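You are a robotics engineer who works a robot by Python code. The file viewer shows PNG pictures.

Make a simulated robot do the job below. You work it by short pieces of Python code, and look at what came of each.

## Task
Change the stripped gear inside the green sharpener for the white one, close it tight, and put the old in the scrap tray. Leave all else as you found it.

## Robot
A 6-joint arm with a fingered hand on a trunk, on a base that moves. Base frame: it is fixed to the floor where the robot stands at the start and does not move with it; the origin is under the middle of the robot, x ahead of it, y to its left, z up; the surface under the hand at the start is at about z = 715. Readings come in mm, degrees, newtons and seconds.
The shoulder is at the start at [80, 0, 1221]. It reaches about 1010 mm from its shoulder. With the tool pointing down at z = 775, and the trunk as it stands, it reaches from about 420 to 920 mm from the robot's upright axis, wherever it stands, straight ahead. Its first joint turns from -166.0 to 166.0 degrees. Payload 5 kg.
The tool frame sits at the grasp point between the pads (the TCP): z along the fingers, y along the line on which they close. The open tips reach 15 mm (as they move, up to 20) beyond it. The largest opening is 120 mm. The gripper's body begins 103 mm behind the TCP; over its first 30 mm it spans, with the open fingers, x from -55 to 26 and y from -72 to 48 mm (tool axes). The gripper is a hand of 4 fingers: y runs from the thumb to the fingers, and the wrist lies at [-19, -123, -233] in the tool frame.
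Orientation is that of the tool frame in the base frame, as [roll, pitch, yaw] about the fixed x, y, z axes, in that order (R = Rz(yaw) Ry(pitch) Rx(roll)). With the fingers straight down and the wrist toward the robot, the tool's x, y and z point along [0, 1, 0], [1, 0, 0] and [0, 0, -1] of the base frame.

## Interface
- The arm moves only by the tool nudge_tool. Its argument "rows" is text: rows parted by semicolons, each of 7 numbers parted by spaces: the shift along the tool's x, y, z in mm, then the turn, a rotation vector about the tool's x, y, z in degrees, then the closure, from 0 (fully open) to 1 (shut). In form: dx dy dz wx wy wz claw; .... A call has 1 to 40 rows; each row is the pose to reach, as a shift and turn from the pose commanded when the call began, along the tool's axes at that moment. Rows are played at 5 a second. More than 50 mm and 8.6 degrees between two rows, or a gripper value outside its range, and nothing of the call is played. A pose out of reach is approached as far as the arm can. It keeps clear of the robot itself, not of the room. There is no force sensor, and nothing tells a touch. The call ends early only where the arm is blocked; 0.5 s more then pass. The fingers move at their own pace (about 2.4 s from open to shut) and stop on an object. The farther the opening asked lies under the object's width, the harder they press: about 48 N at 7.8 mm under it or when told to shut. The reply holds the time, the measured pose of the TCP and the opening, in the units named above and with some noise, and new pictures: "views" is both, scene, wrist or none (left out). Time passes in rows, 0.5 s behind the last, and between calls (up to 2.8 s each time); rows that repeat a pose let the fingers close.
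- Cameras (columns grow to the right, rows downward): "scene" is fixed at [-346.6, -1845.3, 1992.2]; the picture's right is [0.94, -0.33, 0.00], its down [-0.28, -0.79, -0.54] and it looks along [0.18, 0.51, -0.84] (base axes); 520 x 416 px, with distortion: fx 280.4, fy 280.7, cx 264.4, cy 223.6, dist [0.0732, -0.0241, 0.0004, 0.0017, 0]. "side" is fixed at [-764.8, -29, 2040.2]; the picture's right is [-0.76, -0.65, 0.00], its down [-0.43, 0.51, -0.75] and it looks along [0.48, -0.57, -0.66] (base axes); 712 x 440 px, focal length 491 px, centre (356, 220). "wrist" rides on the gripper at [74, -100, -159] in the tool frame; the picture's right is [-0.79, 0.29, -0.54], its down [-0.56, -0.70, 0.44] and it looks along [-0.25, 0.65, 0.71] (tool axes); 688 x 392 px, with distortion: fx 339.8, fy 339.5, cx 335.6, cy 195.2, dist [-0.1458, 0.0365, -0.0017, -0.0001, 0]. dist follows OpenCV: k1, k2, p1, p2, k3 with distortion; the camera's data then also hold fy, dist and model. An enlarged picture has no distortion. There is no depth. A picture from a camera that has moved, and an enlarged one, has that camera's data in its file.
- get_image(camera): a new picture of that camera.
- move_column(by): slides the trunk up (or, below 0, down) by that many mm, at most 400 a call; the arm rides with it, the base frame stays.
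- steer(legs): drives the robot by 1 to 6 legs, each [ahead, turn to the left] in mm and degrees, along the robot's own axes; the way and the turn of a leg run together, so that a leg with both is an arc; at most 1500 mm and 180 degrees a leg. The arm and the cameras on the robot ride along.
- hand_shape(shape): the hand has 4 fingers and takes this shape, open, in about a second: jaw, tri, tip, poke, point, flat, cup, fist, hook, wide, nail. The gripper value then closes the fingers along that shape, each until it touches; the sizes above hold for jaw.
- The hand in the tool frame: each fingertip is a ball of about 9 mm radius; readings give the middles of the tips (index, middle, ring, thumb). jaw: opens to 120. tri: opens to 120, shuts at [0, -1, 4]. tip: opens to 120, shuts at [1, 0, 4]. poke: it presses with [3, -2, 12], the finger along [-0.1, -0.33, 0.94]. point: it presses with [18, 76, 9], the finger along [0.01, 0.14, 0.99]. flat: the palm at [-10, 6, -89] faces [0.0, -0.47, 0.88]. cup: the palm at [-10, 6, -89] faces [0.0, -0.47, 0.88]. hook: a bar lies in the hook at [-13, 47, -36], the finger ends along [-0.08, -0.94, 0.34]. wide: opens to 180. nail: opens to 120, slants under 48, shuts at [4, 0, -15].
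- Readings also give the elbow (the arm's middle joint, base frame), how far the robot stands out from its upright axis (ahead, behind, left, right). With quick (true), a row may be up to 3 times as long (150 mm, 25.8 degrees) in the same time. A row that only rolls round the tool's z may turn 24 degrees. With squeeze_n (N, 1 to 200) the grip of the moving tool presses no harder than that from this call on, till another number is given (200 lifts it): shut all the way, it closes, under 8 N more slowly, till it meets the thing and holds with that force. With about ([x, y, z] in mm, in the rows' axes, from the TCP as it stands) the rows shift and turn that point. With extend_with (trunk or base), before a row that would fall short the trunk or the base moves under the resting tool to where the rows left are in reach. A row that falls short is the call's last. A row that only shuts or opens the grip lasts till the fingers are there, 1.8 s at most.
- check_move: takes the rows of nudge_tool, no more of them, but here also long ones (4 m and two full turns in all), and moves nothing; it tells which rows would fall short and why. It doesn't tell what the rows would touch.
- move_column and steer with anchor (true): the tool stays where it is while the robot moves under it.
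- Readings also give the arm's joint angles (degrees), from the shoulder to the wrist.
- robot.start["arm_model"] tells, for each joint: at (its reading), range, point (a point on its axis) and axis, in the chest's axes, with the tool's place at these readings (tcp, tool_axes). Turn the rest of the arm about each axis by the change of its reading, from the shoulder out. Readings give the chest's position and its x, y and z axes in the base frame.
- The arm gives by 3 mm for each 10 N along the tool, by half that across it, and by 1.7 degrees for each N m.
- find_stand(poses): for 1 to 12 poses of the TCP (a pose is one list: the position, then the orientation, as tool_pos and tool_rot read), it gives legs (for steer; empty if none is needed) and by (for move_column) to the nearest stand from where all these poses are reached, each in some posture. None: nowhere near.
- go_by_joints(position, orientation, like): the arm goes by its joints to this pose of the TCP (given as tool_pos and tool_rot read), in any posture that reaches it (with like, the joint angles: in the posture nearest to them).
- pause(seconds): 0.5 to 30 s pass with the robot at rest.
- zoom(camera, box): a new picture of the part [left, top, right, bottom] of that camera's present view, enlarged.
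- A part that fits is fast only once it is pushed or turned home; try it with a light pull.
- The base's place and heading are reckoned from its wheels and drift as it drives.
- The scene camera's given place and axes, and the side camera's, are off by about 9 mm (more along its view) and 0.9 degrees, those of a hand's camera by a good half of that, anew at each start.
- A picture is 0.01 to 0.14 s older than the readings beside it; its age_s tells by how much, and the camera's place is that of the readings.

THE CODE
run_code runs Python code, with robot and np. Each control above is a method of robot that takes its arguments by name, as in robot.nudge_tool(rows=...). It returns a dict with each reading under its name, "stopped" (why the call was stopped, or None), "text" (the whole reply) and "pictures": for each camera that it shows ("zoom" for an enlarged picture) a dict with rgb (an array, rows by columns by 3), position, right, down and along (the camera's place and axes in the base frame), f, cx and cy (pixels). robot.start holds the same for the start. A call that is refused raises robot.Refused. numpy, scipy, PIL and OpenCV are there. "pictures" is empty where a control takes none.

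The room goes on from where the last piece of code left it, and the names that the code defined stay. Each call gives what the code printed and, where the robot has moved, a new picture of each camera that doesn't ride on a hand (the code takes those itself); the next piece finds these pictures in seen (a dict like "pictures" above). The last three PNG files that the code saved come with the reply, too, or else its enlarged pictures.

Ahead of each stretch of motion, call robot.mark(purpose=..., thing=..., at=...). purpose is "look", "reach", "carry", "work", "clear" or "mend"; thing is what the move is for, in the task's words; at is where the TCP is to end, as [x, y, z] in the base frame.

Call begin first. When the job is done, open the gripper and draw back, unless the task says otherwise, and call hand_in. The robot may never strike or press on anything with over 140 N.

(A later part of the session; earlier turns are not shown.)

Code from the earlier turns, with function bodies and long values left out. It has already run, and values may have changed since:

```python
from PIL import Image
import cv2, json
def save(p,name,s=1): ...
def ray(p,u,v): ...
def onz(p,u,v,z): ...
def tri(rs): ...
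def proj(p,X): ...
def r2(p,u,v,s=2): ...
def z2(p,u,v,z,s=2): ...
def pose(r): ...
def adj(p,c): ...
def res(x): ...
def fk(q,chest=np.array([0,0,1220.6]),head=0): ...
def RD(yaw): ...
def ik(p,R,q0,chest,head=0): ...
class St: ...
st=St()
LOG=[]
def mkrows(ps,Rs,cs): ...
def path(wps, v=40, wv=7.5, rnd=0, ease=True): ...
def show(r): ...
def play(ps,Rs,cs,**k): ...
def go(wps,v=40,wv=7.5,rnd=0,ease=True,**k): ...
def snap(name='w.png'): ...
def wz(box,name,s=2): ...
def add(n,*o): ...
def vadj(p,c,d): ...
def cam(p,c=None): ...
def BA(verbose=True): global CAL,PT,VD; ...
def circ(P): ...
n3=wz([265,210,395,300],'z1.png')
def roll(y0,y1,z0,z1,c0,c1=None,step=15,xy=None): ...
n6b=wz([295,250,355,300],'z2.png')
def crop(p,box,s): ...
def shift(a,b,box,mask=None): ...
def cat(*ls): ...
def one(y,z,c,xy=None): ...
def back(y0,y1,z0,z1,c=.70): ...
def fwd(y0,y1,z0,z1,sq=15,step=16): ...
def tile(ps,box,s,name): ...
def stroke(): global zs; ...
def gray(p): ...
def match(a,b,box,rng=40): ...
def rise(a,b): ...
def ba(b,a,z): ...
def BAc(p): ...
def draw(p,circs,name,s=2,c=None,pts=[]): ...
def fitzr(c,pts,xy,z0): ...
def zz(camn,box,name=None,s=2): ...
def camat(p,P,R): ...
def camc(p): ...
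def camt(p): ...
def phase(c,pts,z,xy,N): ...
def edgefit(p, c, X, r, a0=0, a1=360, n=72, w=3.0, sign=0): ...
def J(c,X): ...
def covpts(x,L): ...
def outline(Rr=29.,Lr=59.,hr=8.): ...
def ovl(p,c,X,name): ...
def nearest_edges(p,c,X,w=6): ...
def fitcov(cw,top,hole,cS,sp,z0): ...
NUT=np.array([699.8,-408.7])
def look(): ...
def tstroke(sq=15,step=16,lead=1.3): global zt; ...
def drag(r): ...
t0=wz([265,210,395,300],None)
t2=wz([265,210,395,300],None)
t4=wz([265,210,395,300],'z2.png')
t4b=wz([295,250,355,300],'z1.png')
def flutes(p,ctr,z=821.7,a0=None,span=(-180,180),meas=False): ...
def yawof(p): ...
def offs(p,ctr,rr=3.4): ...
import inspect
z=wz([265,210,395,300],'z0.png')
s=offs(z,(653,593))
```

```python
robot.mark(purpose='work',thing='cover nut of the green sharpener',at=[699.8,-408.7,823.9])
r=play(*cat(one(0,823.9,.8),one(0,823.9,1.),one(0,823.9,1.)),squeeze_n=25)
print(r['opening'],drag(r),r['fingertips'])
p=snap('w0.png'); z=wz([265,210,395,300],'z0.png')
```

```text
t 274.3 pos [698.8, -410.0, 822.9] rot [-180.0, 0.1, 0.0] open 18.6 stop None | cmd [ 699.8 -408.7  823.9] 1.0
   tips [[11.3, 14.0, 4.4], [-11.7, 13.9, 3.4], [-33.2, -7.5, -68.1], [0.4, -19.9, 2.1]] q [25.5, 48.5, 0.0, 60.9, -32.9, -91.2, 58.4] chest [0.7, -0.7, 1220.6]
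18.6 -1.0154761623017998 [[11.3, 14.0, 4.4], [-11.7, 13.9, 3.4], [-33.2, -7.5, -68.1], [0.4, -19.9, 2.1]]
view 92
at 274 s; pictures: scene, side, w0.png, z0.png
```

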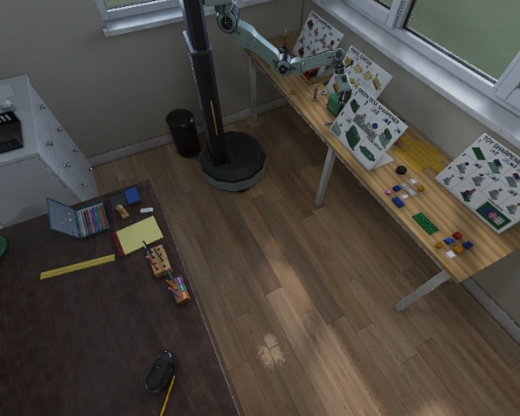

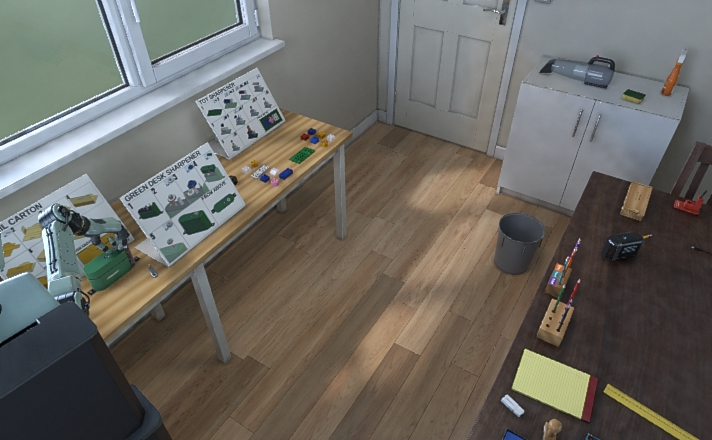

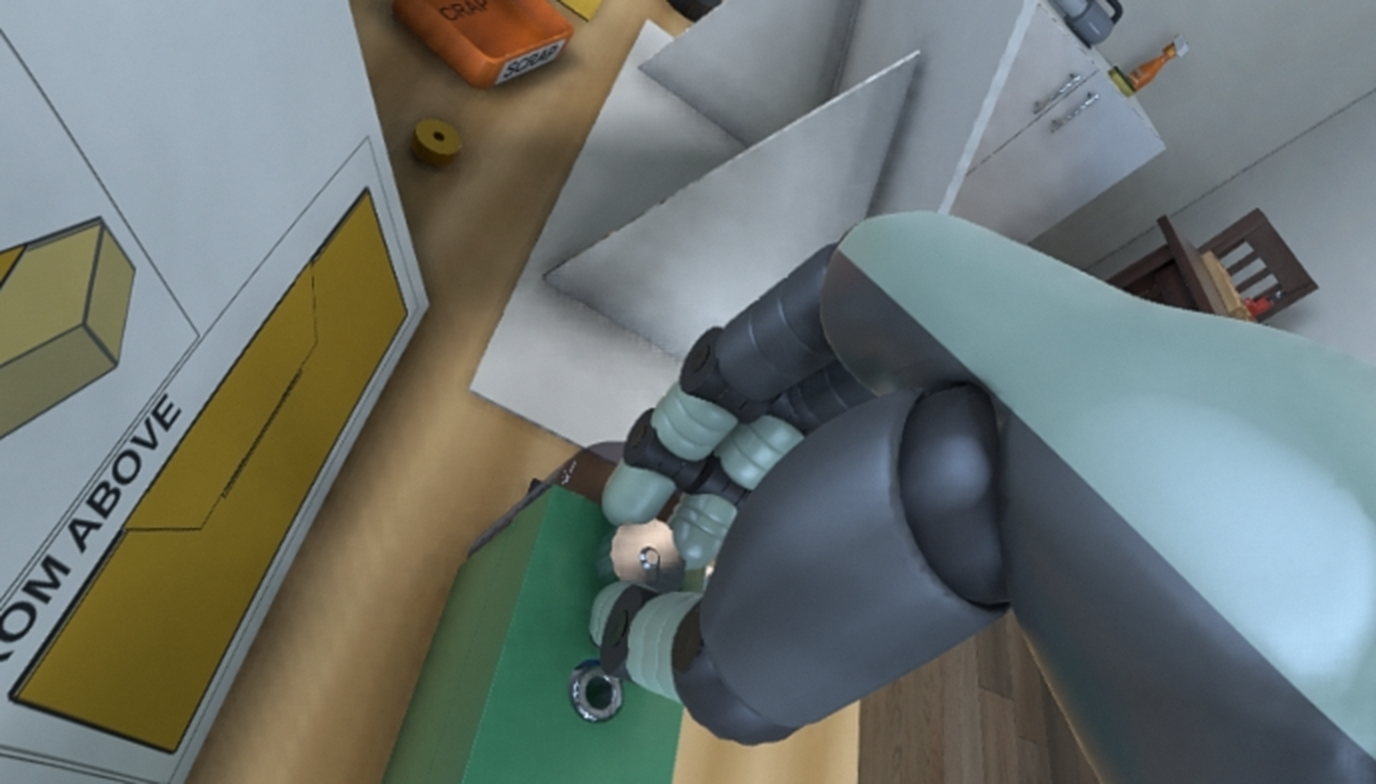

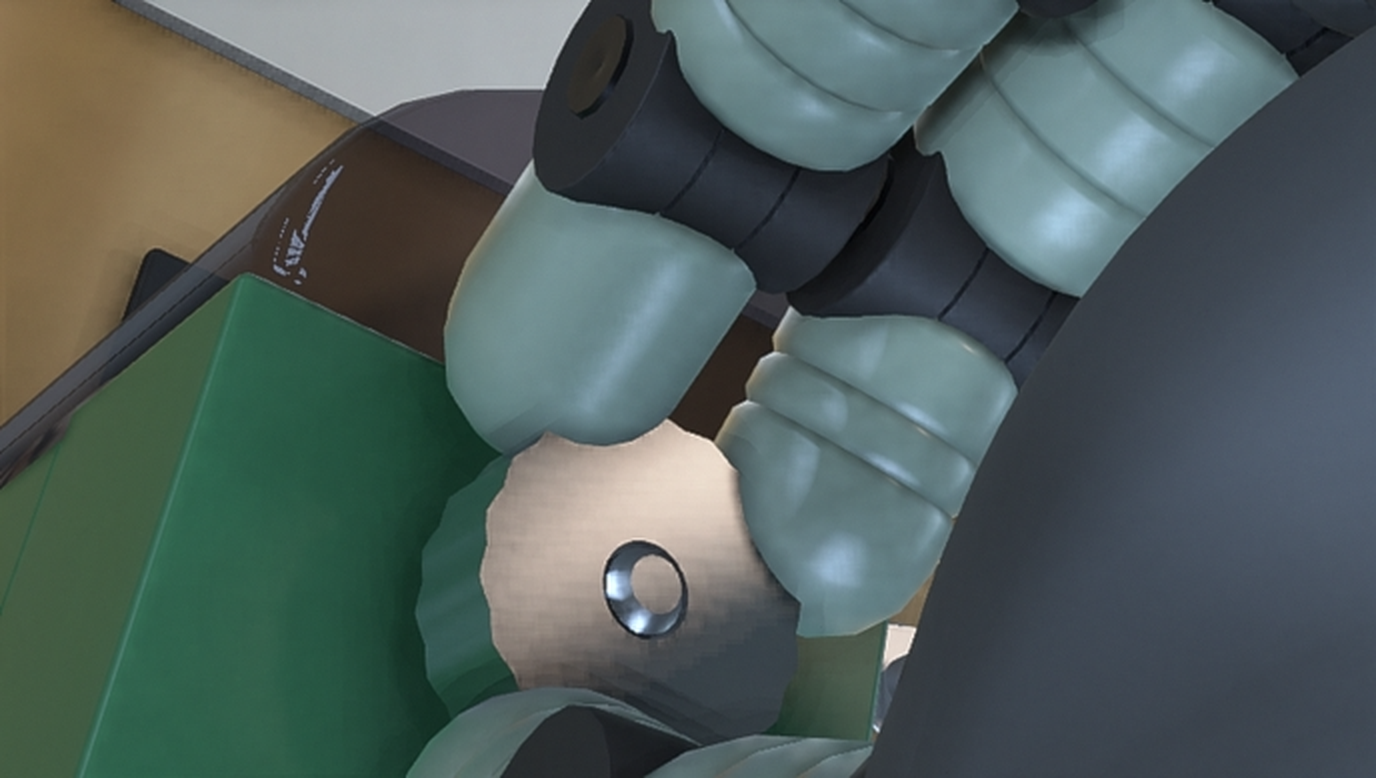

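```python
def holepx(z,guess=(648,588)):
    s=offs(z,guess); c=camc(z); U=proj(c,np.array([[s[0],s[1],821.7]]))[0]
    s=offs(z,tuple(U*2)); U=proj(c,np.array([[s[0],s[1],821.7]]))[0]
    return tuple(U*2+.5)
h=holepx(z);print(h,flutes(z,h,span=(0,48)))
r=play(*roll(0,-14,823.9,823.9,1.,step=7))
print(r['opening'],drag(r),r['fingertips'])
p=snap(None); z=wz([265,210,395,300],'z1.png')
h=holepx(z);print(h,flutes(z,h,span=(-14,34)))
```

```text
(np.float64(645.6979771569836), np.float64(589.2034727277444)) (5.8, 0.22, 0.03)
t 275.4 pos [699.2, -408.7, 825.0] rot [179.8, -0.3, -14.1] open 13.9 stop None | cmd [ 699.8 -408.7  823.9] 1.0
   tips [[11.9, 13.5, 5.0], [-12.4, 12.4, 4.0], [-34.0, -4.9, -76.8], [-1.2, -19.0, 3.6]] q [24.3, 53.7, 0.0, 50.5, -36.7, -95.1, 73.5] chest [0.5, -0.7, 1220.6]
13.9 1.7031285783119054 [[11.9, 13.5, 5.0], [-12.4, 12.4, 4.0], [-34.0, -4.9, -76.8], [-1.2, -19.0, 3.6]]
view 93
(np.float64(644.4927528555437), np.float64(587.6745774611228)) (17.1, 0.2, 0.03)
at 275 s; pictures: scene, side, z1.png
```

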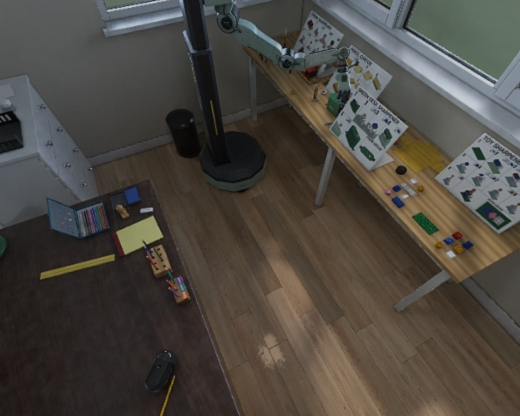

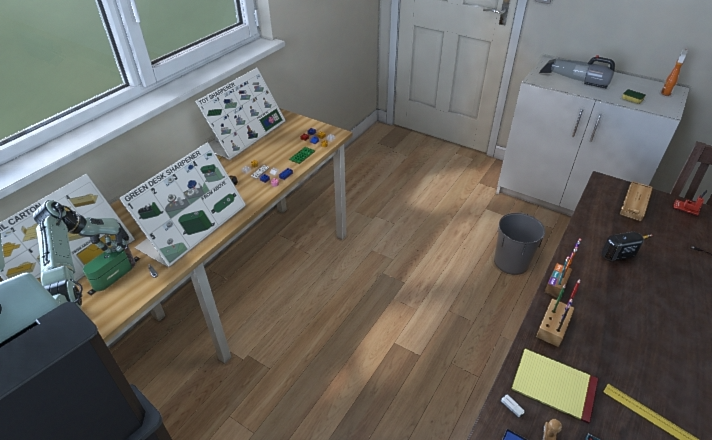

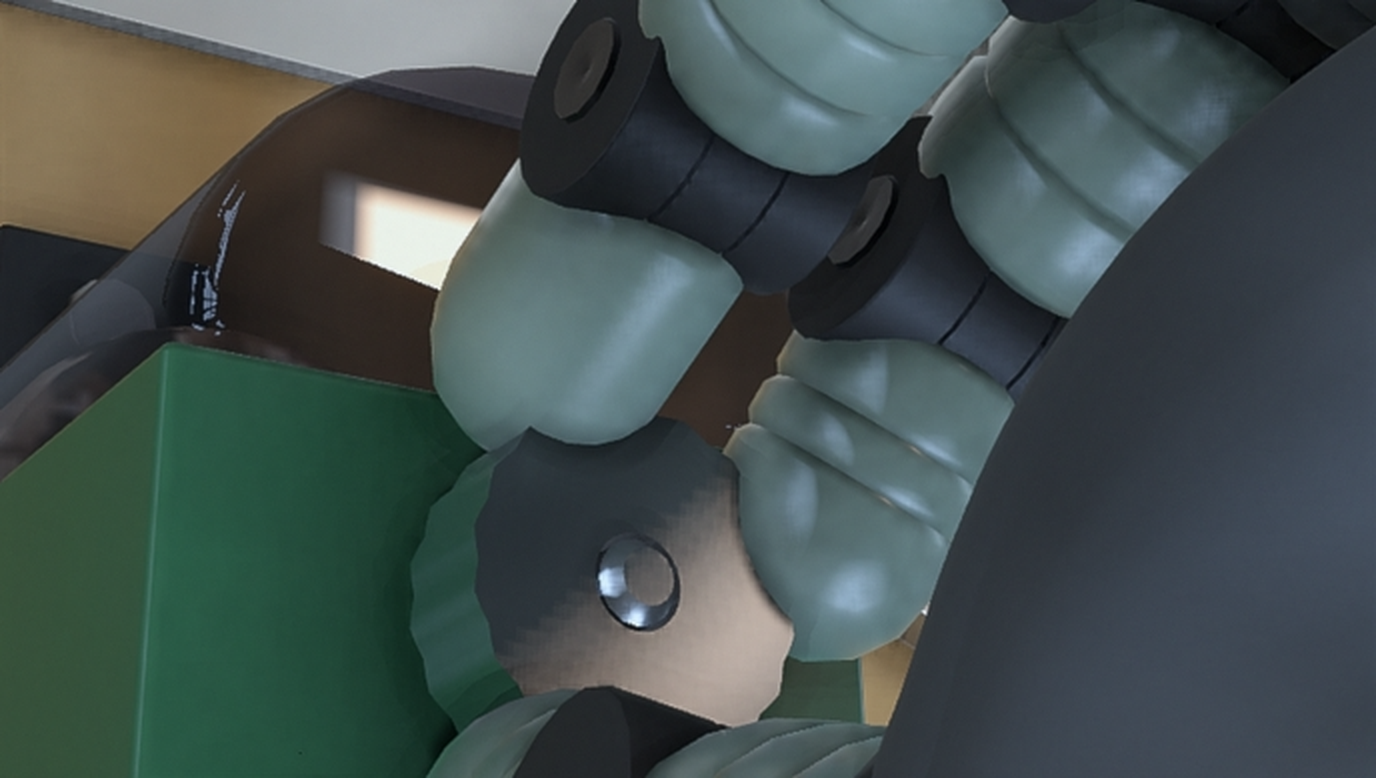

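```python
h=holepx(z,(639,582));print(h,flutes(z,h,span=(-14,34)),flutes(z,(639,582),span=(-14,34)))
r=play(*roll(-14,-25,823.9,823.9,1.,step=6))
print(r['opening'],drag(r),r['fingertips'])
p=snap(None); z=wz([265,210,395,300],'z1.png')
```

```text
(np.float64(637.7670495125589), np.float64(581.2007753402902)) (18.9, 0.2, 0.03) (18.8, 0.2, 0.03)
t 276.5 pos [698.9, -408.4, 824.9] rot [179.7, 0.2, -24.9] open 14.4 stop None | cmd [ 699.8 -408.7  823.9] 1.0
   tips [[12.2, 15.0, 5.7], [-12.4, 12.4, 4.0], [-32.7, -4.9, -77.9], [-0.2, -18.9, 2.8]] q [23.8, 60.0, 0.0, 37.4, -37.6, -96.7, 86.3] chest [0.6, -0.5, 1220.6]
14.4 0.1757533736398986 [[12.2, 15.0, 5.7], [-12.4, 12.4, 4.0], [-32.7, -4.9, -77.9], [-0.2, -18.9, 2.8]]
view 94
at 276 s; pictures: scene, side, z1.png
```

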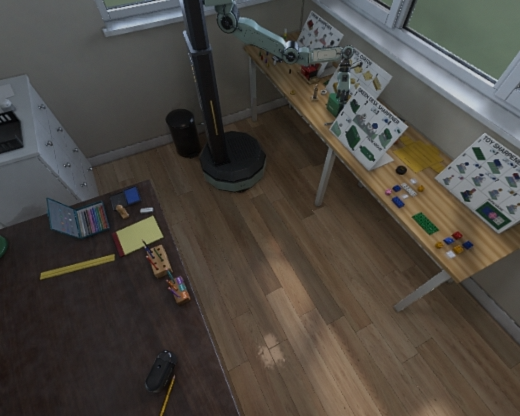

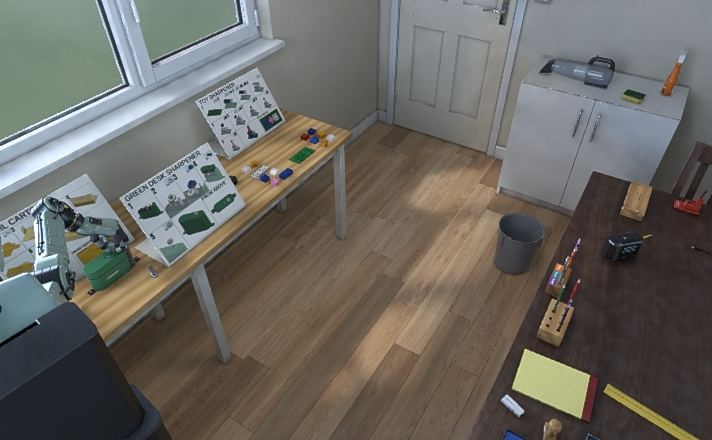

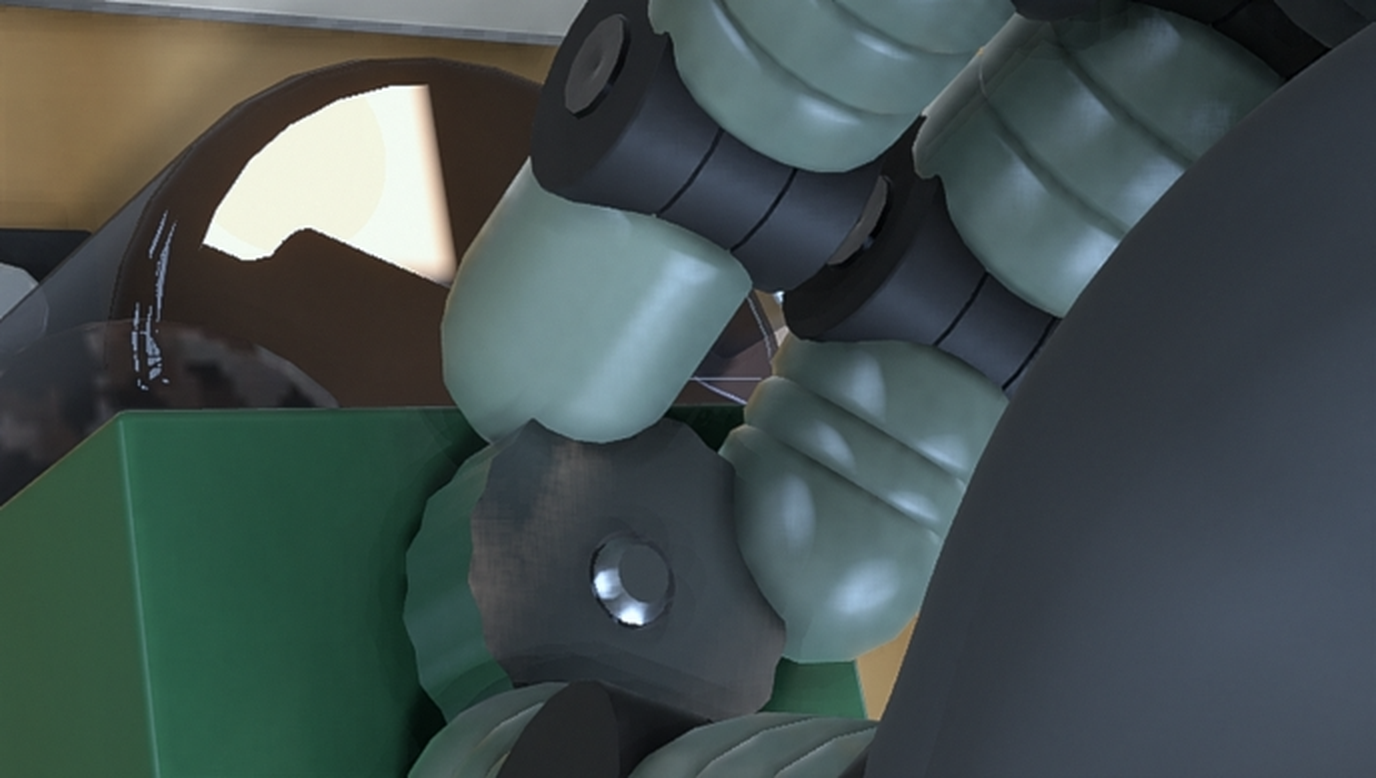

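```python
h=holepx(z,(632,580));print(h,flutes(z,h,span=(-25,23)),flutes(z,(632,580),span=(-25,23)))
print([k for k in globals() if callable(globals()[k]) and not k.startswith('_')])
z=wz([305,262,345,294],'z2.png')
```

```text
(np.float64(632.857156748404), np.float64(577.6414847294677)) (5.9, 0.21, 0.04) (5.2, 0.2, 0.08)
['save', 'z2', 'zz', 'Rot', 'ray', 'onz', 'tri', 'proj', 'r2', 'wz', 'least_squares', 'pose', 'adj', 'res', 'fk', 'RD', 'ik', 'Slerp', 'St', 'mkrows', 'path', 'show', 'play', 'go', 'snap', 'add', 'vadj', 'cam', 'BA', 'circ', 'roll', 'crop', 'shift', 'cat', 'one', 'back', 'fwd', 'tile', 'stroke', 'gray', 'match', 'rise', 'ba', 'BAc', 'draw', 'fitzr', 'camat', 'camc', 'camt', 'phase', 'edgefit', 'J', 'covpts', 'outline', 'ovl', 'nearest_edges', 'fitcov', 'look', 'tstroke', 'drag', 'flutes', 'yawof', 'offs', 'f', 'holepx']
at 276 s; pictures: z2.png
```

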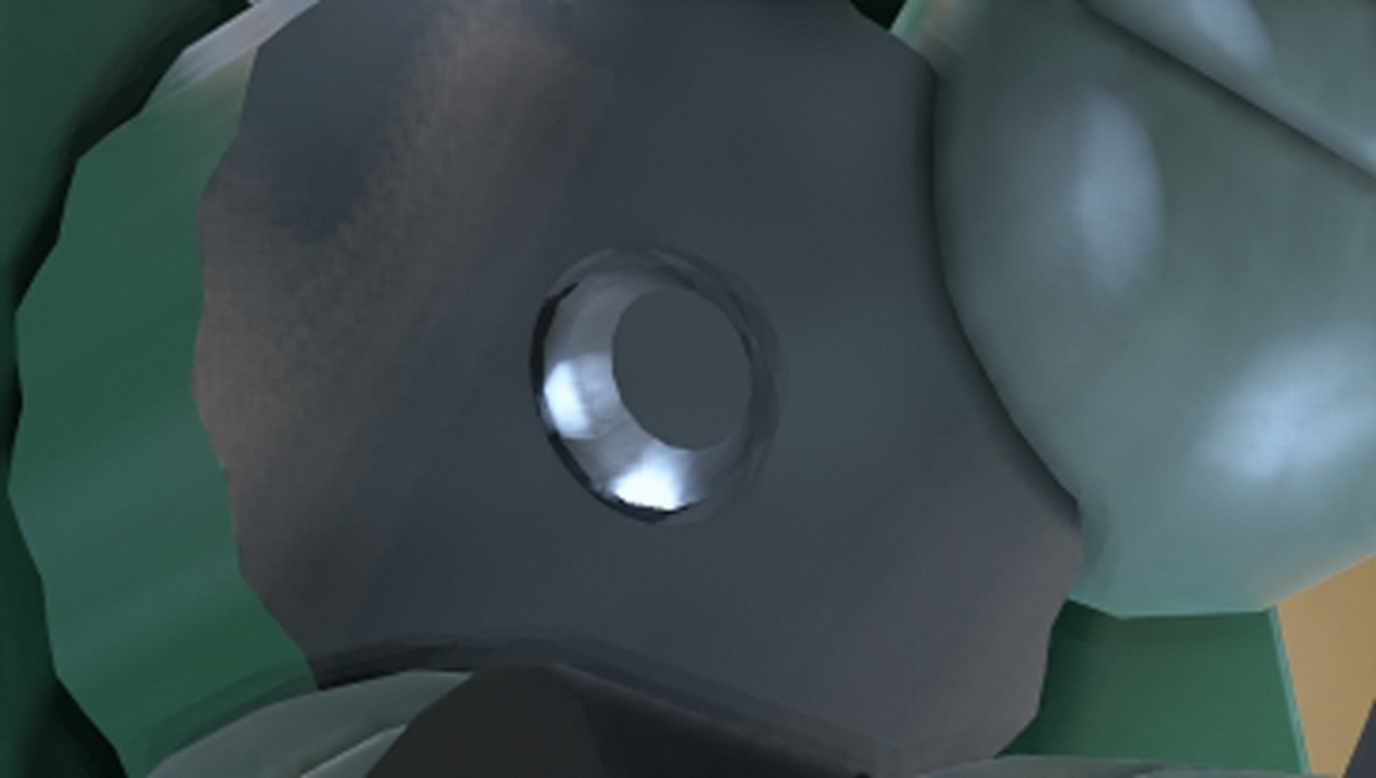

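```python
robot.mark(purpose='work',thing='cover nut of the green sharpener',at=[699.8,-408.7,823.9])
r=back(-25,75,824.0,824.0)
p=snap(None); z=wz([265,210,395,300],'z0.png')
h=holepx(z,(653,585));print(h,flutes(z,h,span=(75,123)))
r=play(*cat(one(75,823.9,.8),one(75,823.9,1.),one(75,823.9,1.),roll(75,60,823.9,823.9,1.,step=7.5)),squeeze_n=25)
print(r['opening'],drag(r),r['fingertips'])
p=snap(None); z=wz([265,210,395,300],'z1.png')
```

```text
t 279.7 pos [699.7, -408.8, 823.9] rot [179.8, 0.1, 75.0] open 37.8 stop None | cmd [ 699.8 -408.7  824. ] 0.7
   tips [[11.5, 27.0, 5.4], [-10.5, 26.9, 3.4], [-32.7, -9.2, -65.6], [0.5, -27.7, 2.4]] q [38.6, 43.5, 0.0, 70.8, 14.1, -79.9, -21.8] chest [0.6, -0.3, 1220.6]
view 95
(np.float64(649.0120768432901), np.float64(584.6950531222682)) (5.7, 0.21, 0.03)
t 282.0 pos [698.0, -407.8, 824.4] rot [-180.0, 0.0, 60.4] open 18.9 stop None | cmd [ 699.8 -408.7  823.9] 1.0
   tips [[10.6, 17.2, 3.8], [-12.2, 16.2, 2.7], [-32.9, -5.4, -77.9], [-1.5, -16.1, 3.3]] q [36.0, 41.5, 0.0, 74.6, 3.8, -79.4, -5.7] chest [-0.1, 1.4, 1221.1]
18.9 1.2225901919770994 [[10.6, 17.2, 3.8], [-12.2, 16.2, 2.7], [-32.9, -5.4, -77.9], [-1.5, -16.1, 3.3]]
view 96
at 282 s; pictures: scene, side, z0.png, z1.png
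```

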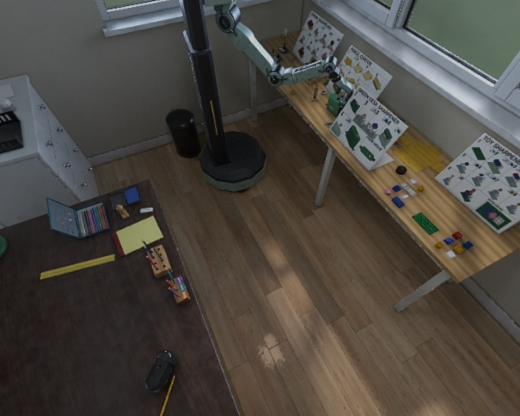

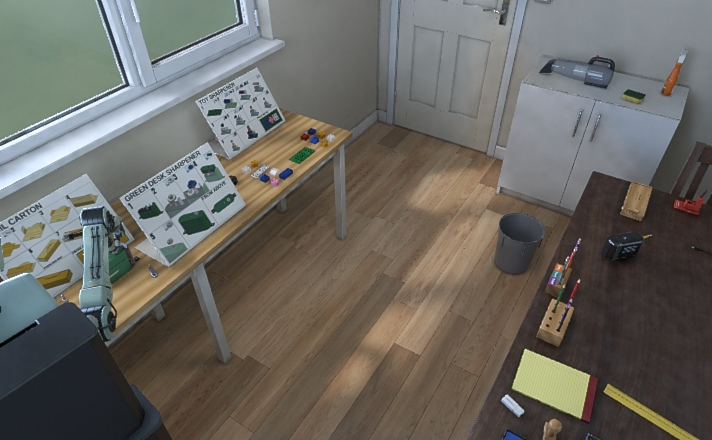

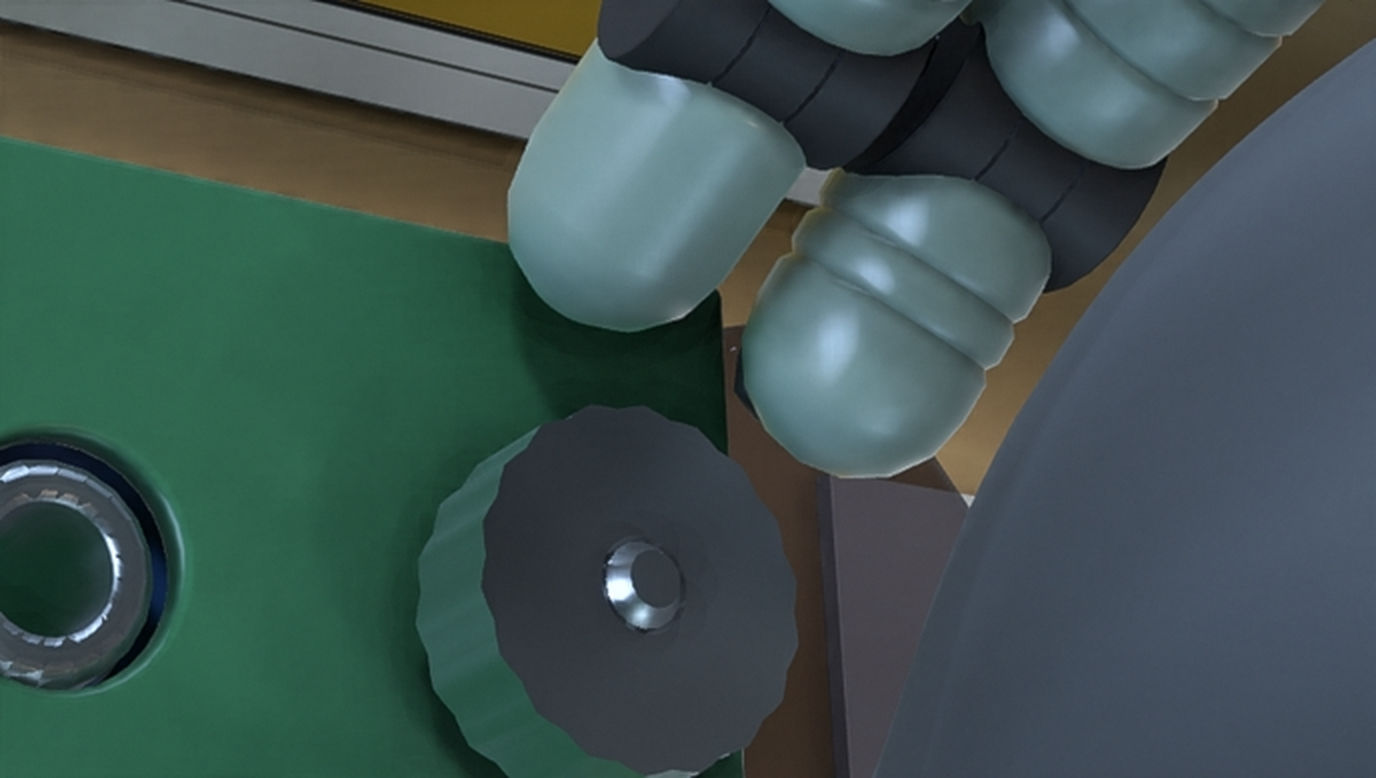

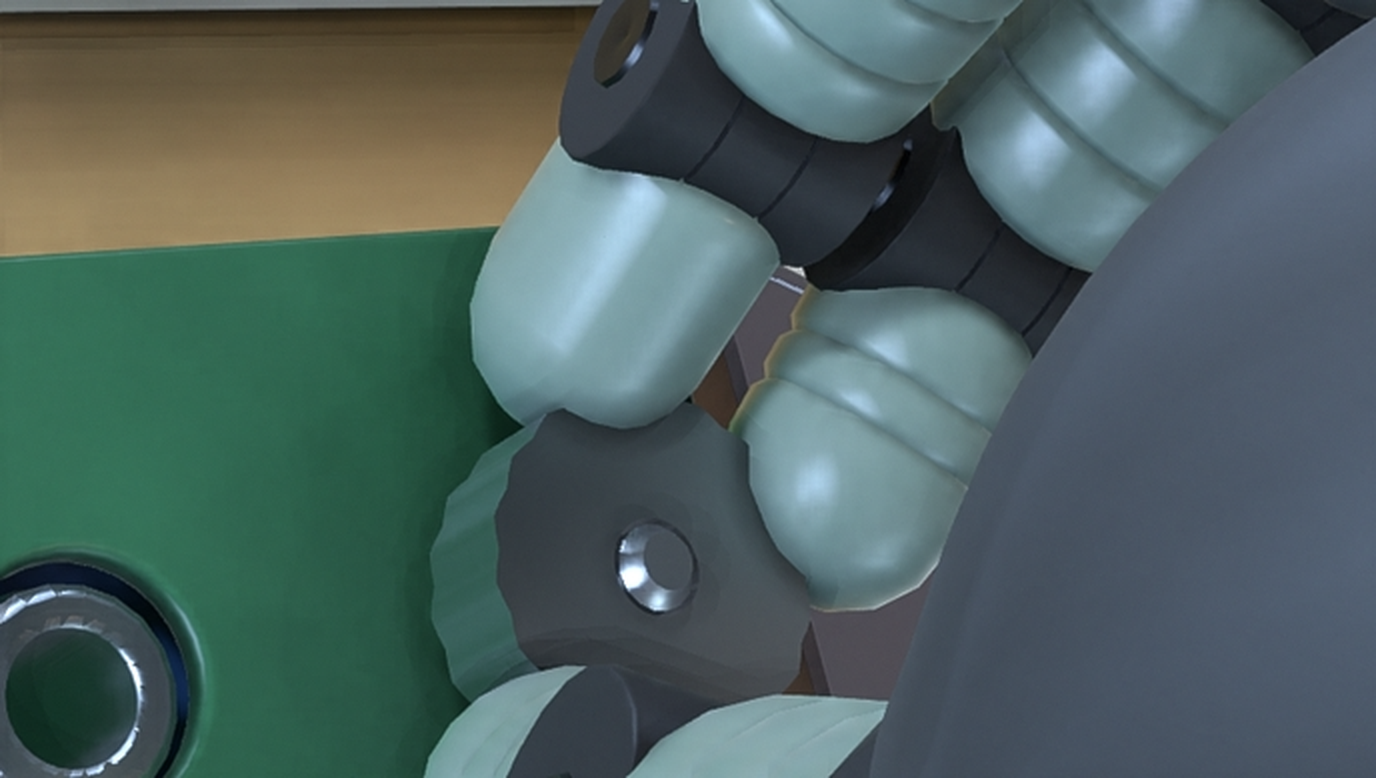

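```python
h=holepx(z,(657,566));print(h,flutes(z,h,span=(60,108)),flutes(z,(657,566),span=(60,108)))
```

```text
(np.float64(658.3997603576527), np.float64(564.9286137585016)) (15.3, 0.2, 0.03) (14.9, 0.21, 0.03)
at 282 s; pictures: none, as the robot has not moved
```

```python
r=play(*roll(60,30,823.9,823.9,1.,step=8))
print(r['opening'],drag(r),r['fingertips'])
p=snap(None); z=wz([265,210,395,300],'z1.png')
```

```text
t 283.3 pos [699.6, -406.9, 823.6] rot [-179.9, -0.3, 30.1] open 18.8 stop None | cmd [ 699.8 -408.7  823.9] 1.0
   tips [[11.0, 15.7, 3.7], [-12.2, 17.0, 3.1], [-32.9, -5.4, -77.9], [-2.3, -16.5, 2.3]] q [30.0, 41.9, 0.0, 73.9, -17.3, -83.0, 27.0] chest [0.0, 1.2, 1221.1]
18.8 2.962435709632239 [[11.0, 15.7, 3.7], [-12.2, 17.0, 3.1], [-32.9, -5.4, -77.9], [-2.3, -16.5, 2.3]]
view 97
at 283 s; pictures: scene, side, z1.png
```

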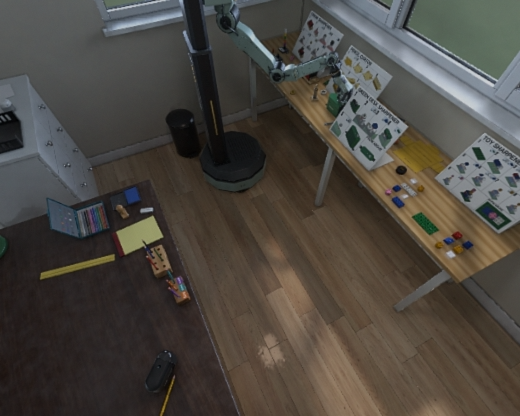

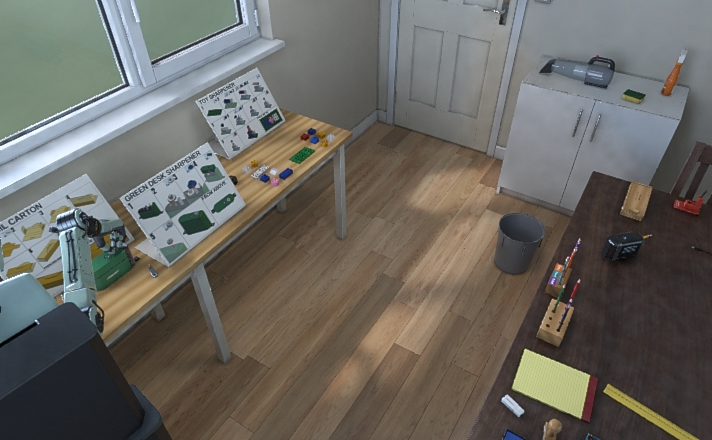

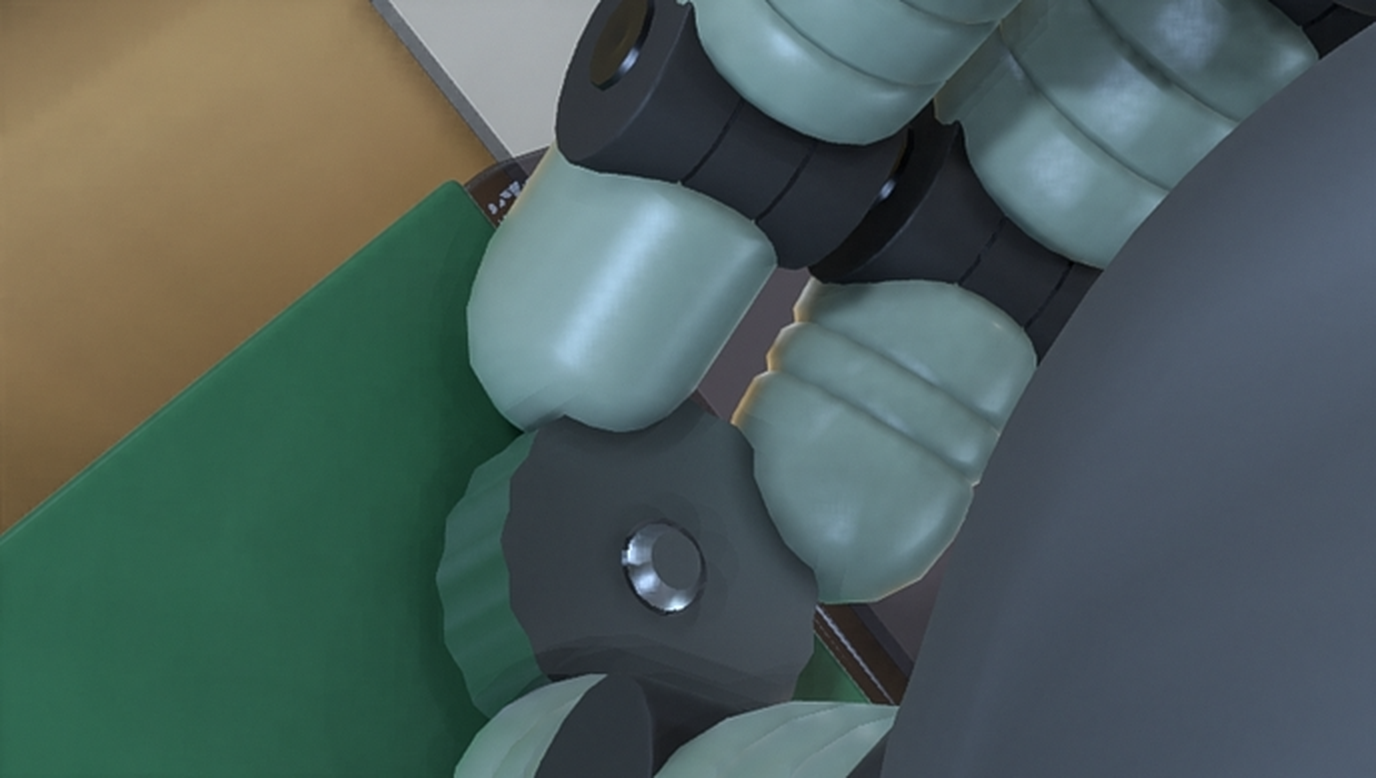

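```python
h=holepx(z,(664,566));print(h,flutes(z,h,span=(30,78)),flutes(z,(664,566),span=(30,78)))
z3=wz([309,260,349,292],'z2.png')
import linecache
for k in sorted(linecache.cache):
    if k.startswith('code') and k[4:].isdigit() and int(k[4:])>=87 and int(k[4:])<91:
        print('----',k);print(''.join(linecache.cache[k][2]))
```

```text
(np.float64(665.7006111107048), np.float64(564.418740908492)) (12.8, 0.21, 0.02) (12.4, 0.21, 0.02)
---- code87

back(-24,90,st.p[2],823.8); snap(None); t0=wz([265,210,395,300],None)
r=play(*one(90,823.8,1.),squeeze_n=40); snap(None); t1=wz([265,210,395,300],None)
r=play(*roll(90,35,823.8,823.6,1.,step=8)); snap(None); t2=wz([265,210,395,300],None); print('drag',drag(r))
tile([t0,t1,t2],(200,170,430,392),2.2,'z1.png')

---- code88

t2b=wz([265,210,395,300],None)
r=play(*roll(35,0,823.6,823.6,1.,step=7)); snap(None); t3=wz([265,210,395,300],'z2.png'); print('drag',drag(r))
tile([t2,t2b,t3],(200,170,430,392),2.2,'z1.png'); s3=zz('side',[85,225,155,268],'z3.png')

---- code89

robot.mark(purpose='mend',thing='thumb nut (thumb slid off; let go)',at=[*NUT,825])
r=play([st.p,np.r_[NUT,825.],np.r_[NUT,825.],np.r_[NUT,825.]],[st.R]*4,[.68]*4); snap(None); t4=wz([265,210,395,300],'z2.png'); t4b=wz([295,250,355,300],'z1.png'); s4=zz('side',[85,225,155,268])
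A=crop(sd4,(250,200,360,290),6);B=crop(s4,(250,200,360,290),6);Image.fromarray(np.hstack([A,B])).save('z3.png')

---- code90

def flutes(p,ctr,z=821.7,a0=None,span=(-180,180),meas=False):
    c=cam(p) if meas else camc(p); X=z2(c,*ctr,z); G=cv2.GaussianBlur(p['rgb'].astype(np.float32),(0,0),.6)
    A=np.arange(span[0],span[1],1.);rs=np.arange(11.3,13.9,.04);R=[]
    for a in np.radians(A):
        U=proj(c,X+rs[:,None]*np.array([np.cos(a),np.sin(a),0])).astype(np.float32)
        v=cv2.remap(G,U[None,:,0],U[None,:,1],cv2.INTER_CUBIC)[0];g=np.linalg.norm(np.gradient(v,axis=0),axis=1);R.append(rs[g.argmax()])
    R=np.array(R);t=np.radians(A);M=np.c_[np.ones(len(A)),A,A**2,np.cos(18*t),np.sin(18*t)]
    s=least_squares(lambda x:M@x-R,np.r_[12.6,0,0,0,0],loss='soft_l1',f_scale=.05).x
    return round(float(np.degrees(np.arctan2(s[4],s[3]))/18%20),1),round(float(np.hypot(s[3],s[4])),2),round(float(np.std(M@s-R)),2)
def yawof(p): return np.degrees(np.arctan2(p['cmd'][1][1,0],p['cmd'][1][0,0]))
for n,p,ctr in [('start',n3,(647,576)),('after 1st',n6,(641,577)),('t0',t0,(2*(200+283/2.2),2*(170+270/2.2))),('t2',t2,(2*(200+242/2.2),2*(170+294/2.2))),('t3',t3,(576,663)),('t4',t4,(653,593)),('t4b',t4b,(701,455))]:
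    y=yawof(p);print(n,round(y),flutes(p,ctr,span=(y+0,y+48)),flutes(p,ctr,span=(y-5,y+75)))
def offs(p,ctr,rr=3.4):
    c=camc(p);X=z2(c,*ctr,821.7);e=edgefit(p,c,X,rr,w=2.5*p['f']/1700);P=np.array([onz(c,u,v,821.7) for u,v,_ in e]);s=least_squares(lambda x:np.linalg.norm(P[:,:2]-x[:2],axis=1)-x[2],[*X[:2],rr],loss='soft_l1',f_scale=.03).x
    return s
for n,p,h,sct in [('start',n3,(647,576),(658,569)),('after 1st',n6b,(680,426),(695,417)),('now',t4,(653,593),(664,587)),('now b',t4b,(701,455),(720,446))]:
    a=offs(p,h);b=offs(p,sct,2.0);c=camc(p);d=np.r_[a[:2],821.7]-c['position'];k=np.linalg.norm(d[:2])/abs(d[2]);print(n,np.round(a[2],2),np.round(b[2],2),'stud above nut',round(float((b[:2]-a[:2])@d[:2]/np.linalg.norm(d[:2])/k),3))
at 283 s; pictures: z2.png
```

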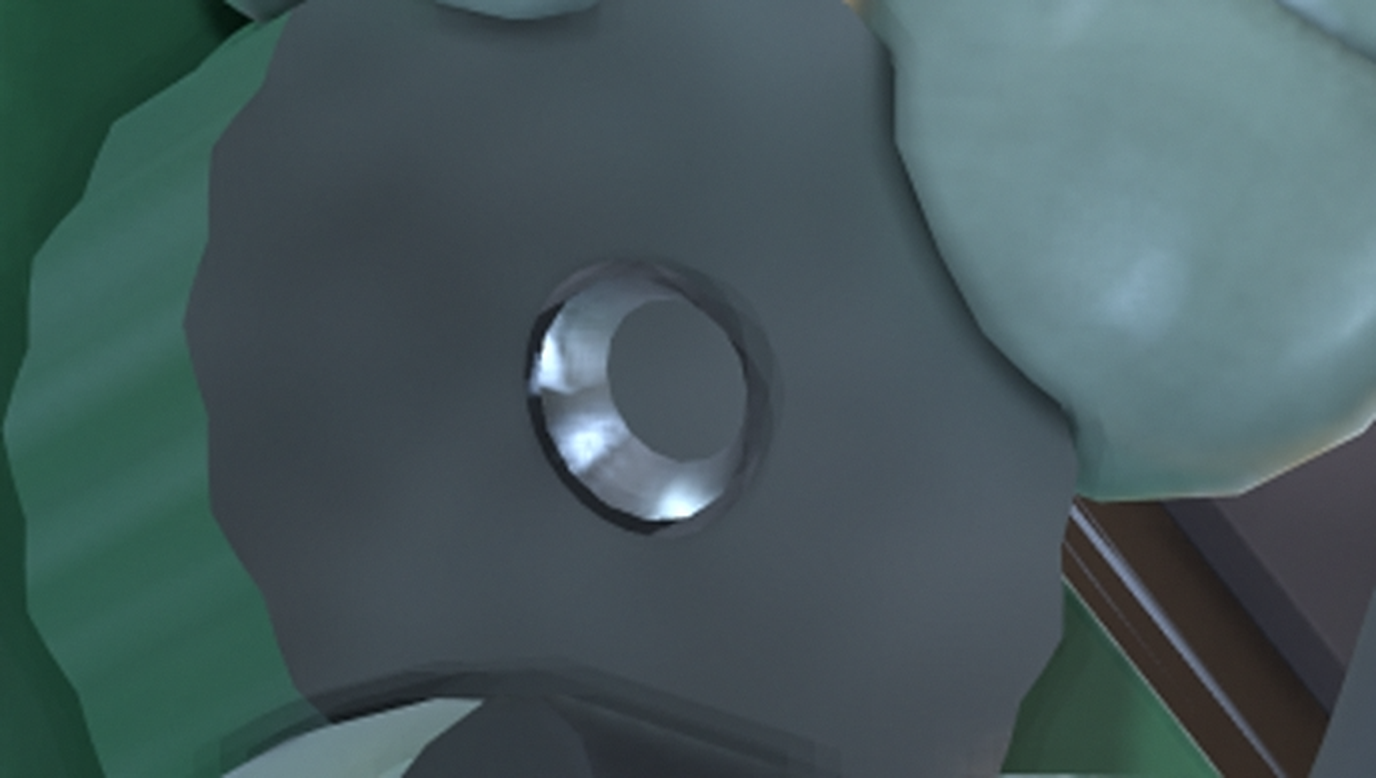

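```python
r=play(*roll(30,20,823.9,823.9,1.,step=6))
print(r['opening'],drag(r),r['fingertips'])
p=snap(None); z=wz([265,210,395,300],'z1.png')
h=holepx(z,(664,568));print(h,flutes(z,h,span=(20,68)))
```

```text
t 284.1 pos [699.6, -406.8, 823.6] rot [-179.9, -0.1, 20.6] open 18.8 stop None | cmd [ 699.8 -408.7  823.9] 1.0
   tips [[11.0, 15.7, 3.7], [-12.2, 15.8, 2.8], [-32.9, -5.4, -77.9], [-2.3, -16.5, 2.3]] q [28.3, 43.3, 0.0, 71.2, -23.2, -85.3, 37.0] chest [0.1, 1.2, 1221.1]
18.8 3.0174498672223686 [[11.0, 15.7, 3.7], [-12.2, 15.8, 2.8], [-32.9, -5.4, -77.9], [-2.3, -16.5, 2.3]]
view 98
(np.float64(662.1608023737325), np.float64(565.9936186483417)) (3.3, 0.21, 0.03)
at 284 s; pictures: scene, side, z1.png
```

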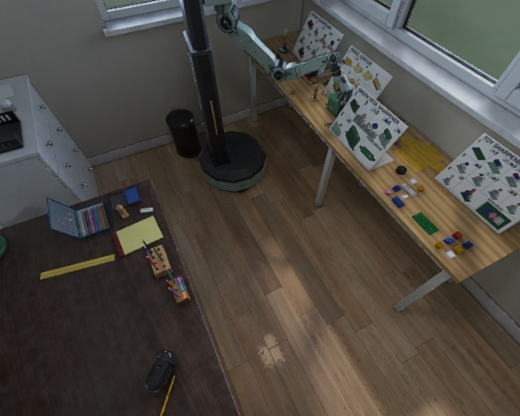

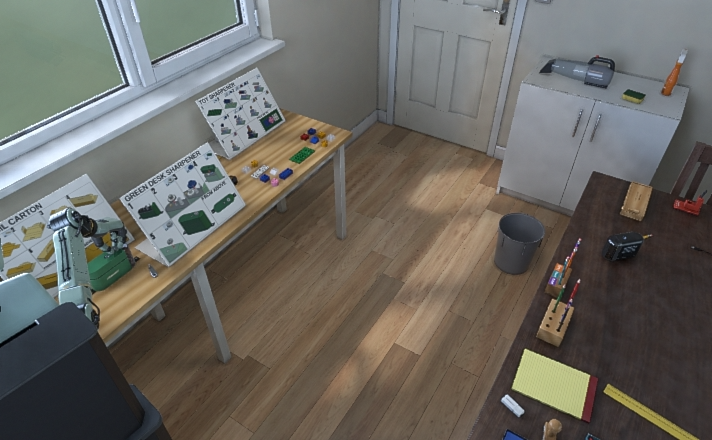

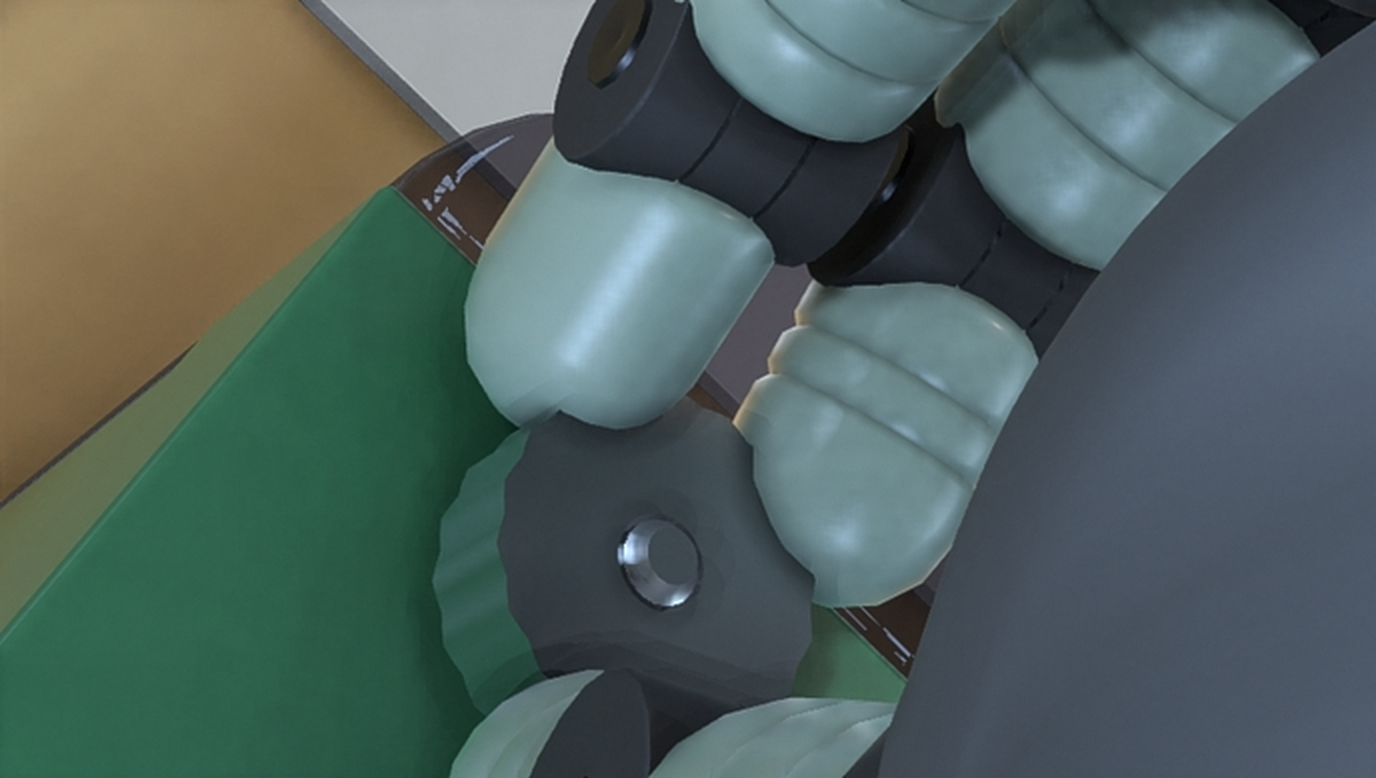

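```python
def stud(p,h,sct):
    a=offs(p,h);b=offs(p,sct,2.0);c=camc(p)
    for _ in range(2):
        h=proj(c,np.array([[a[0],a[1],821.7]]))[0]*2; sct=proj(c,np.array([[b[0],b[1],821.7]]))[0]*2
        a=offs(p,h,a[2]);b=offs(p,sct,b[2])
    d=np.r_[a[:2],821.7]-c['position'];k=np.linalg.norm(d[:2])/abs(d[2]);return np.round(a[2],2),np.round(b[2],2),round(float((b[:2]-a[:2])@d[:2]/np.linalg.norm(d[:2])/k),3)
for n,p_,h_,sct in [('start',n3,(647,576),(658,569)),('after 1st',n6b,(680,426),(695,417)),('t4',t4,(653,593),(664,587)),('t4b',t4b,(701,455),(720,446)),('yaw30',z3,(650,397),(677,380)),('now',z,(660,563),(671,556))]:
    print(n,stud(p_,h_,sct))
z4=wz([309,260,349,292],'z2.png')
```

```text
start (np.float64(3.39), np.float64(2.03), 1.332)
after 1st (np.float64(3.39), np.float64(2.01), 0.981)
t4 (np.float64(3.39), np.float64(2.03), 1.331)
t4b (np.float64(3.25), np.float64(2.02), 1.213)
yaw30 (np.float64(3.32), np.float64(2.03), 0.987)
now (np.float64(3.12), np.float64(2.01), 1.729)
at 284 s; pictures: z2.png
```

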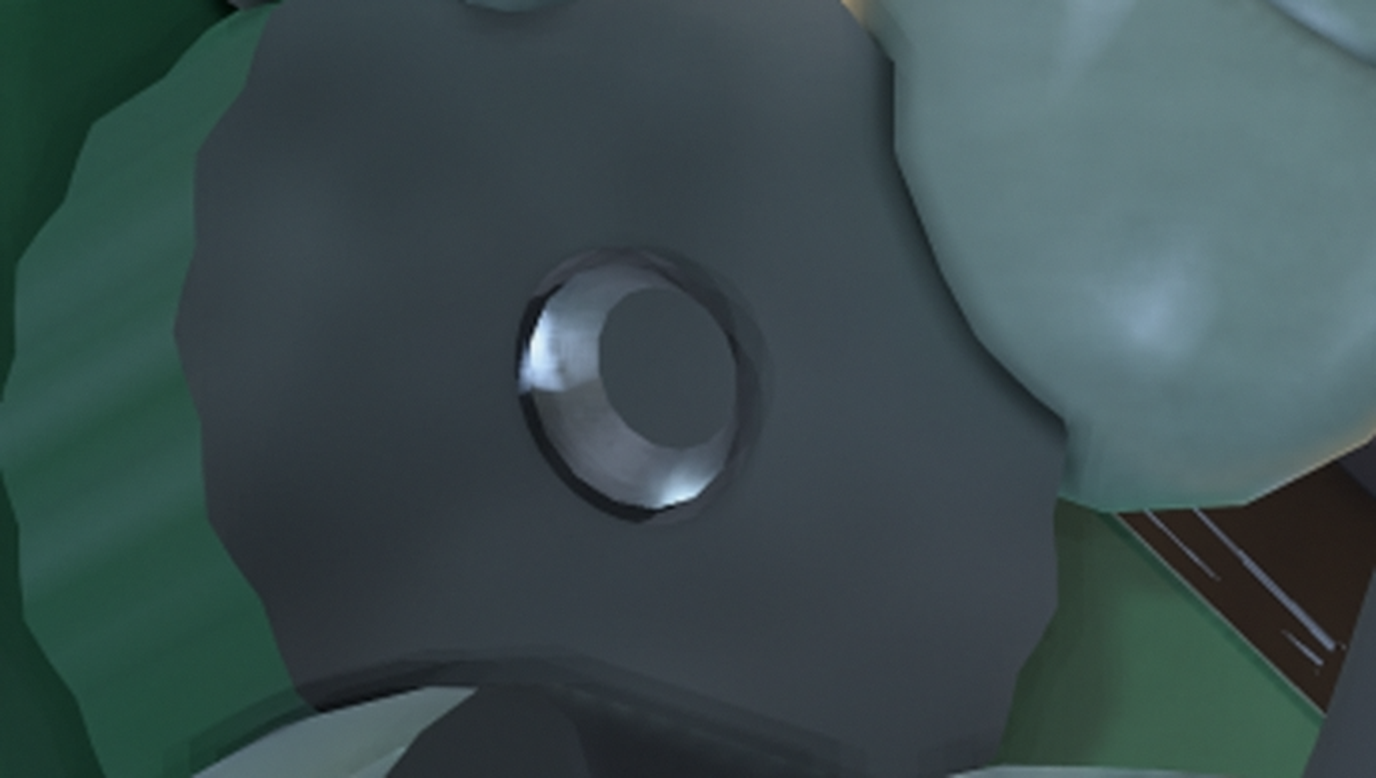

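```python
def rect(p,sct,S=50,W=4.6):
    b=offs(p,sct,2.0);c=camc(p)
    sct=proj(c,np.array([[b[0],b[1],821.7]]))[0]*2; b=offs(p,sct,b[2])
    X=np.r_[b[:2],821.7];d=X-c['position'];k=np.linalg.norm(d[:2])/abs(d[2]);e=np.r_[d[:2]/np.linalg.norm(d[:2]),0];n=np.array([-e[1],e[0],0])
    a=np.arange(-W-1,W-1,1/S);bb=np.arange(-W,W,1/S)
    A,B=np.meshgrid(a,bb);P=X+A[...,None]*e+B[...,None]*n
    U=proj(c,P.reshape(-1,3)).astype(np.float32).reshape(*A.shape,2)
    return cv2.remap(p['rgb'],U[...,0],U[...,1],cv2.INTER_CUBIC),k,b[2]
t0h=(2*(200+283/2.2),2*(170+270/2.2));t2h=(2*(200+242/2.2),2*(170+294/2.2))
items=[('start',n3,(658,569)),('after 1st',n6b,(695,417)),('t0',t0,(t0h[0]+11,t0h[1]-7)),('t2',t2,(t2h[0]+11,t2h[1]-7)),('t4',t4,(664,587)),('t4b',t4b,(720,446)),('yaw30',z3,(677,380)),('yaw20',z4,(667,368))]
ims=[]
for n,p_,s_ in items:
    im,k,rr=rect(p_,s_,S=37);print(n,round(k,3),round(rr,2));im=np.clip(im.astype(float)*1.5,0,255).astype(np.uint8).copy()
    cv2.putText(im,n,(5,20),0,.6,(255,255,0),1)
    for x in (-4.4,):cv2.line(im,(int((x+5.6)*37),0),(int((x+5.6)*37),120),(255,0,0),1)
    ims.append(im)
Image.fromarray(np.vstack([np.hstack(ims[:4]),np.hstack(ims[4:])])).save('z3.png')
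```

```text
start 0.735 2.03
after 1st 0.731 2.01
t0 0.737 2.01
t2 0.716 2.01
t4 0.734 2.03
t4b 0.734 2.02
yaw30 0.746 2.03
yaw20 0.746 2.02
at 284 s; pictures: z3.png
```

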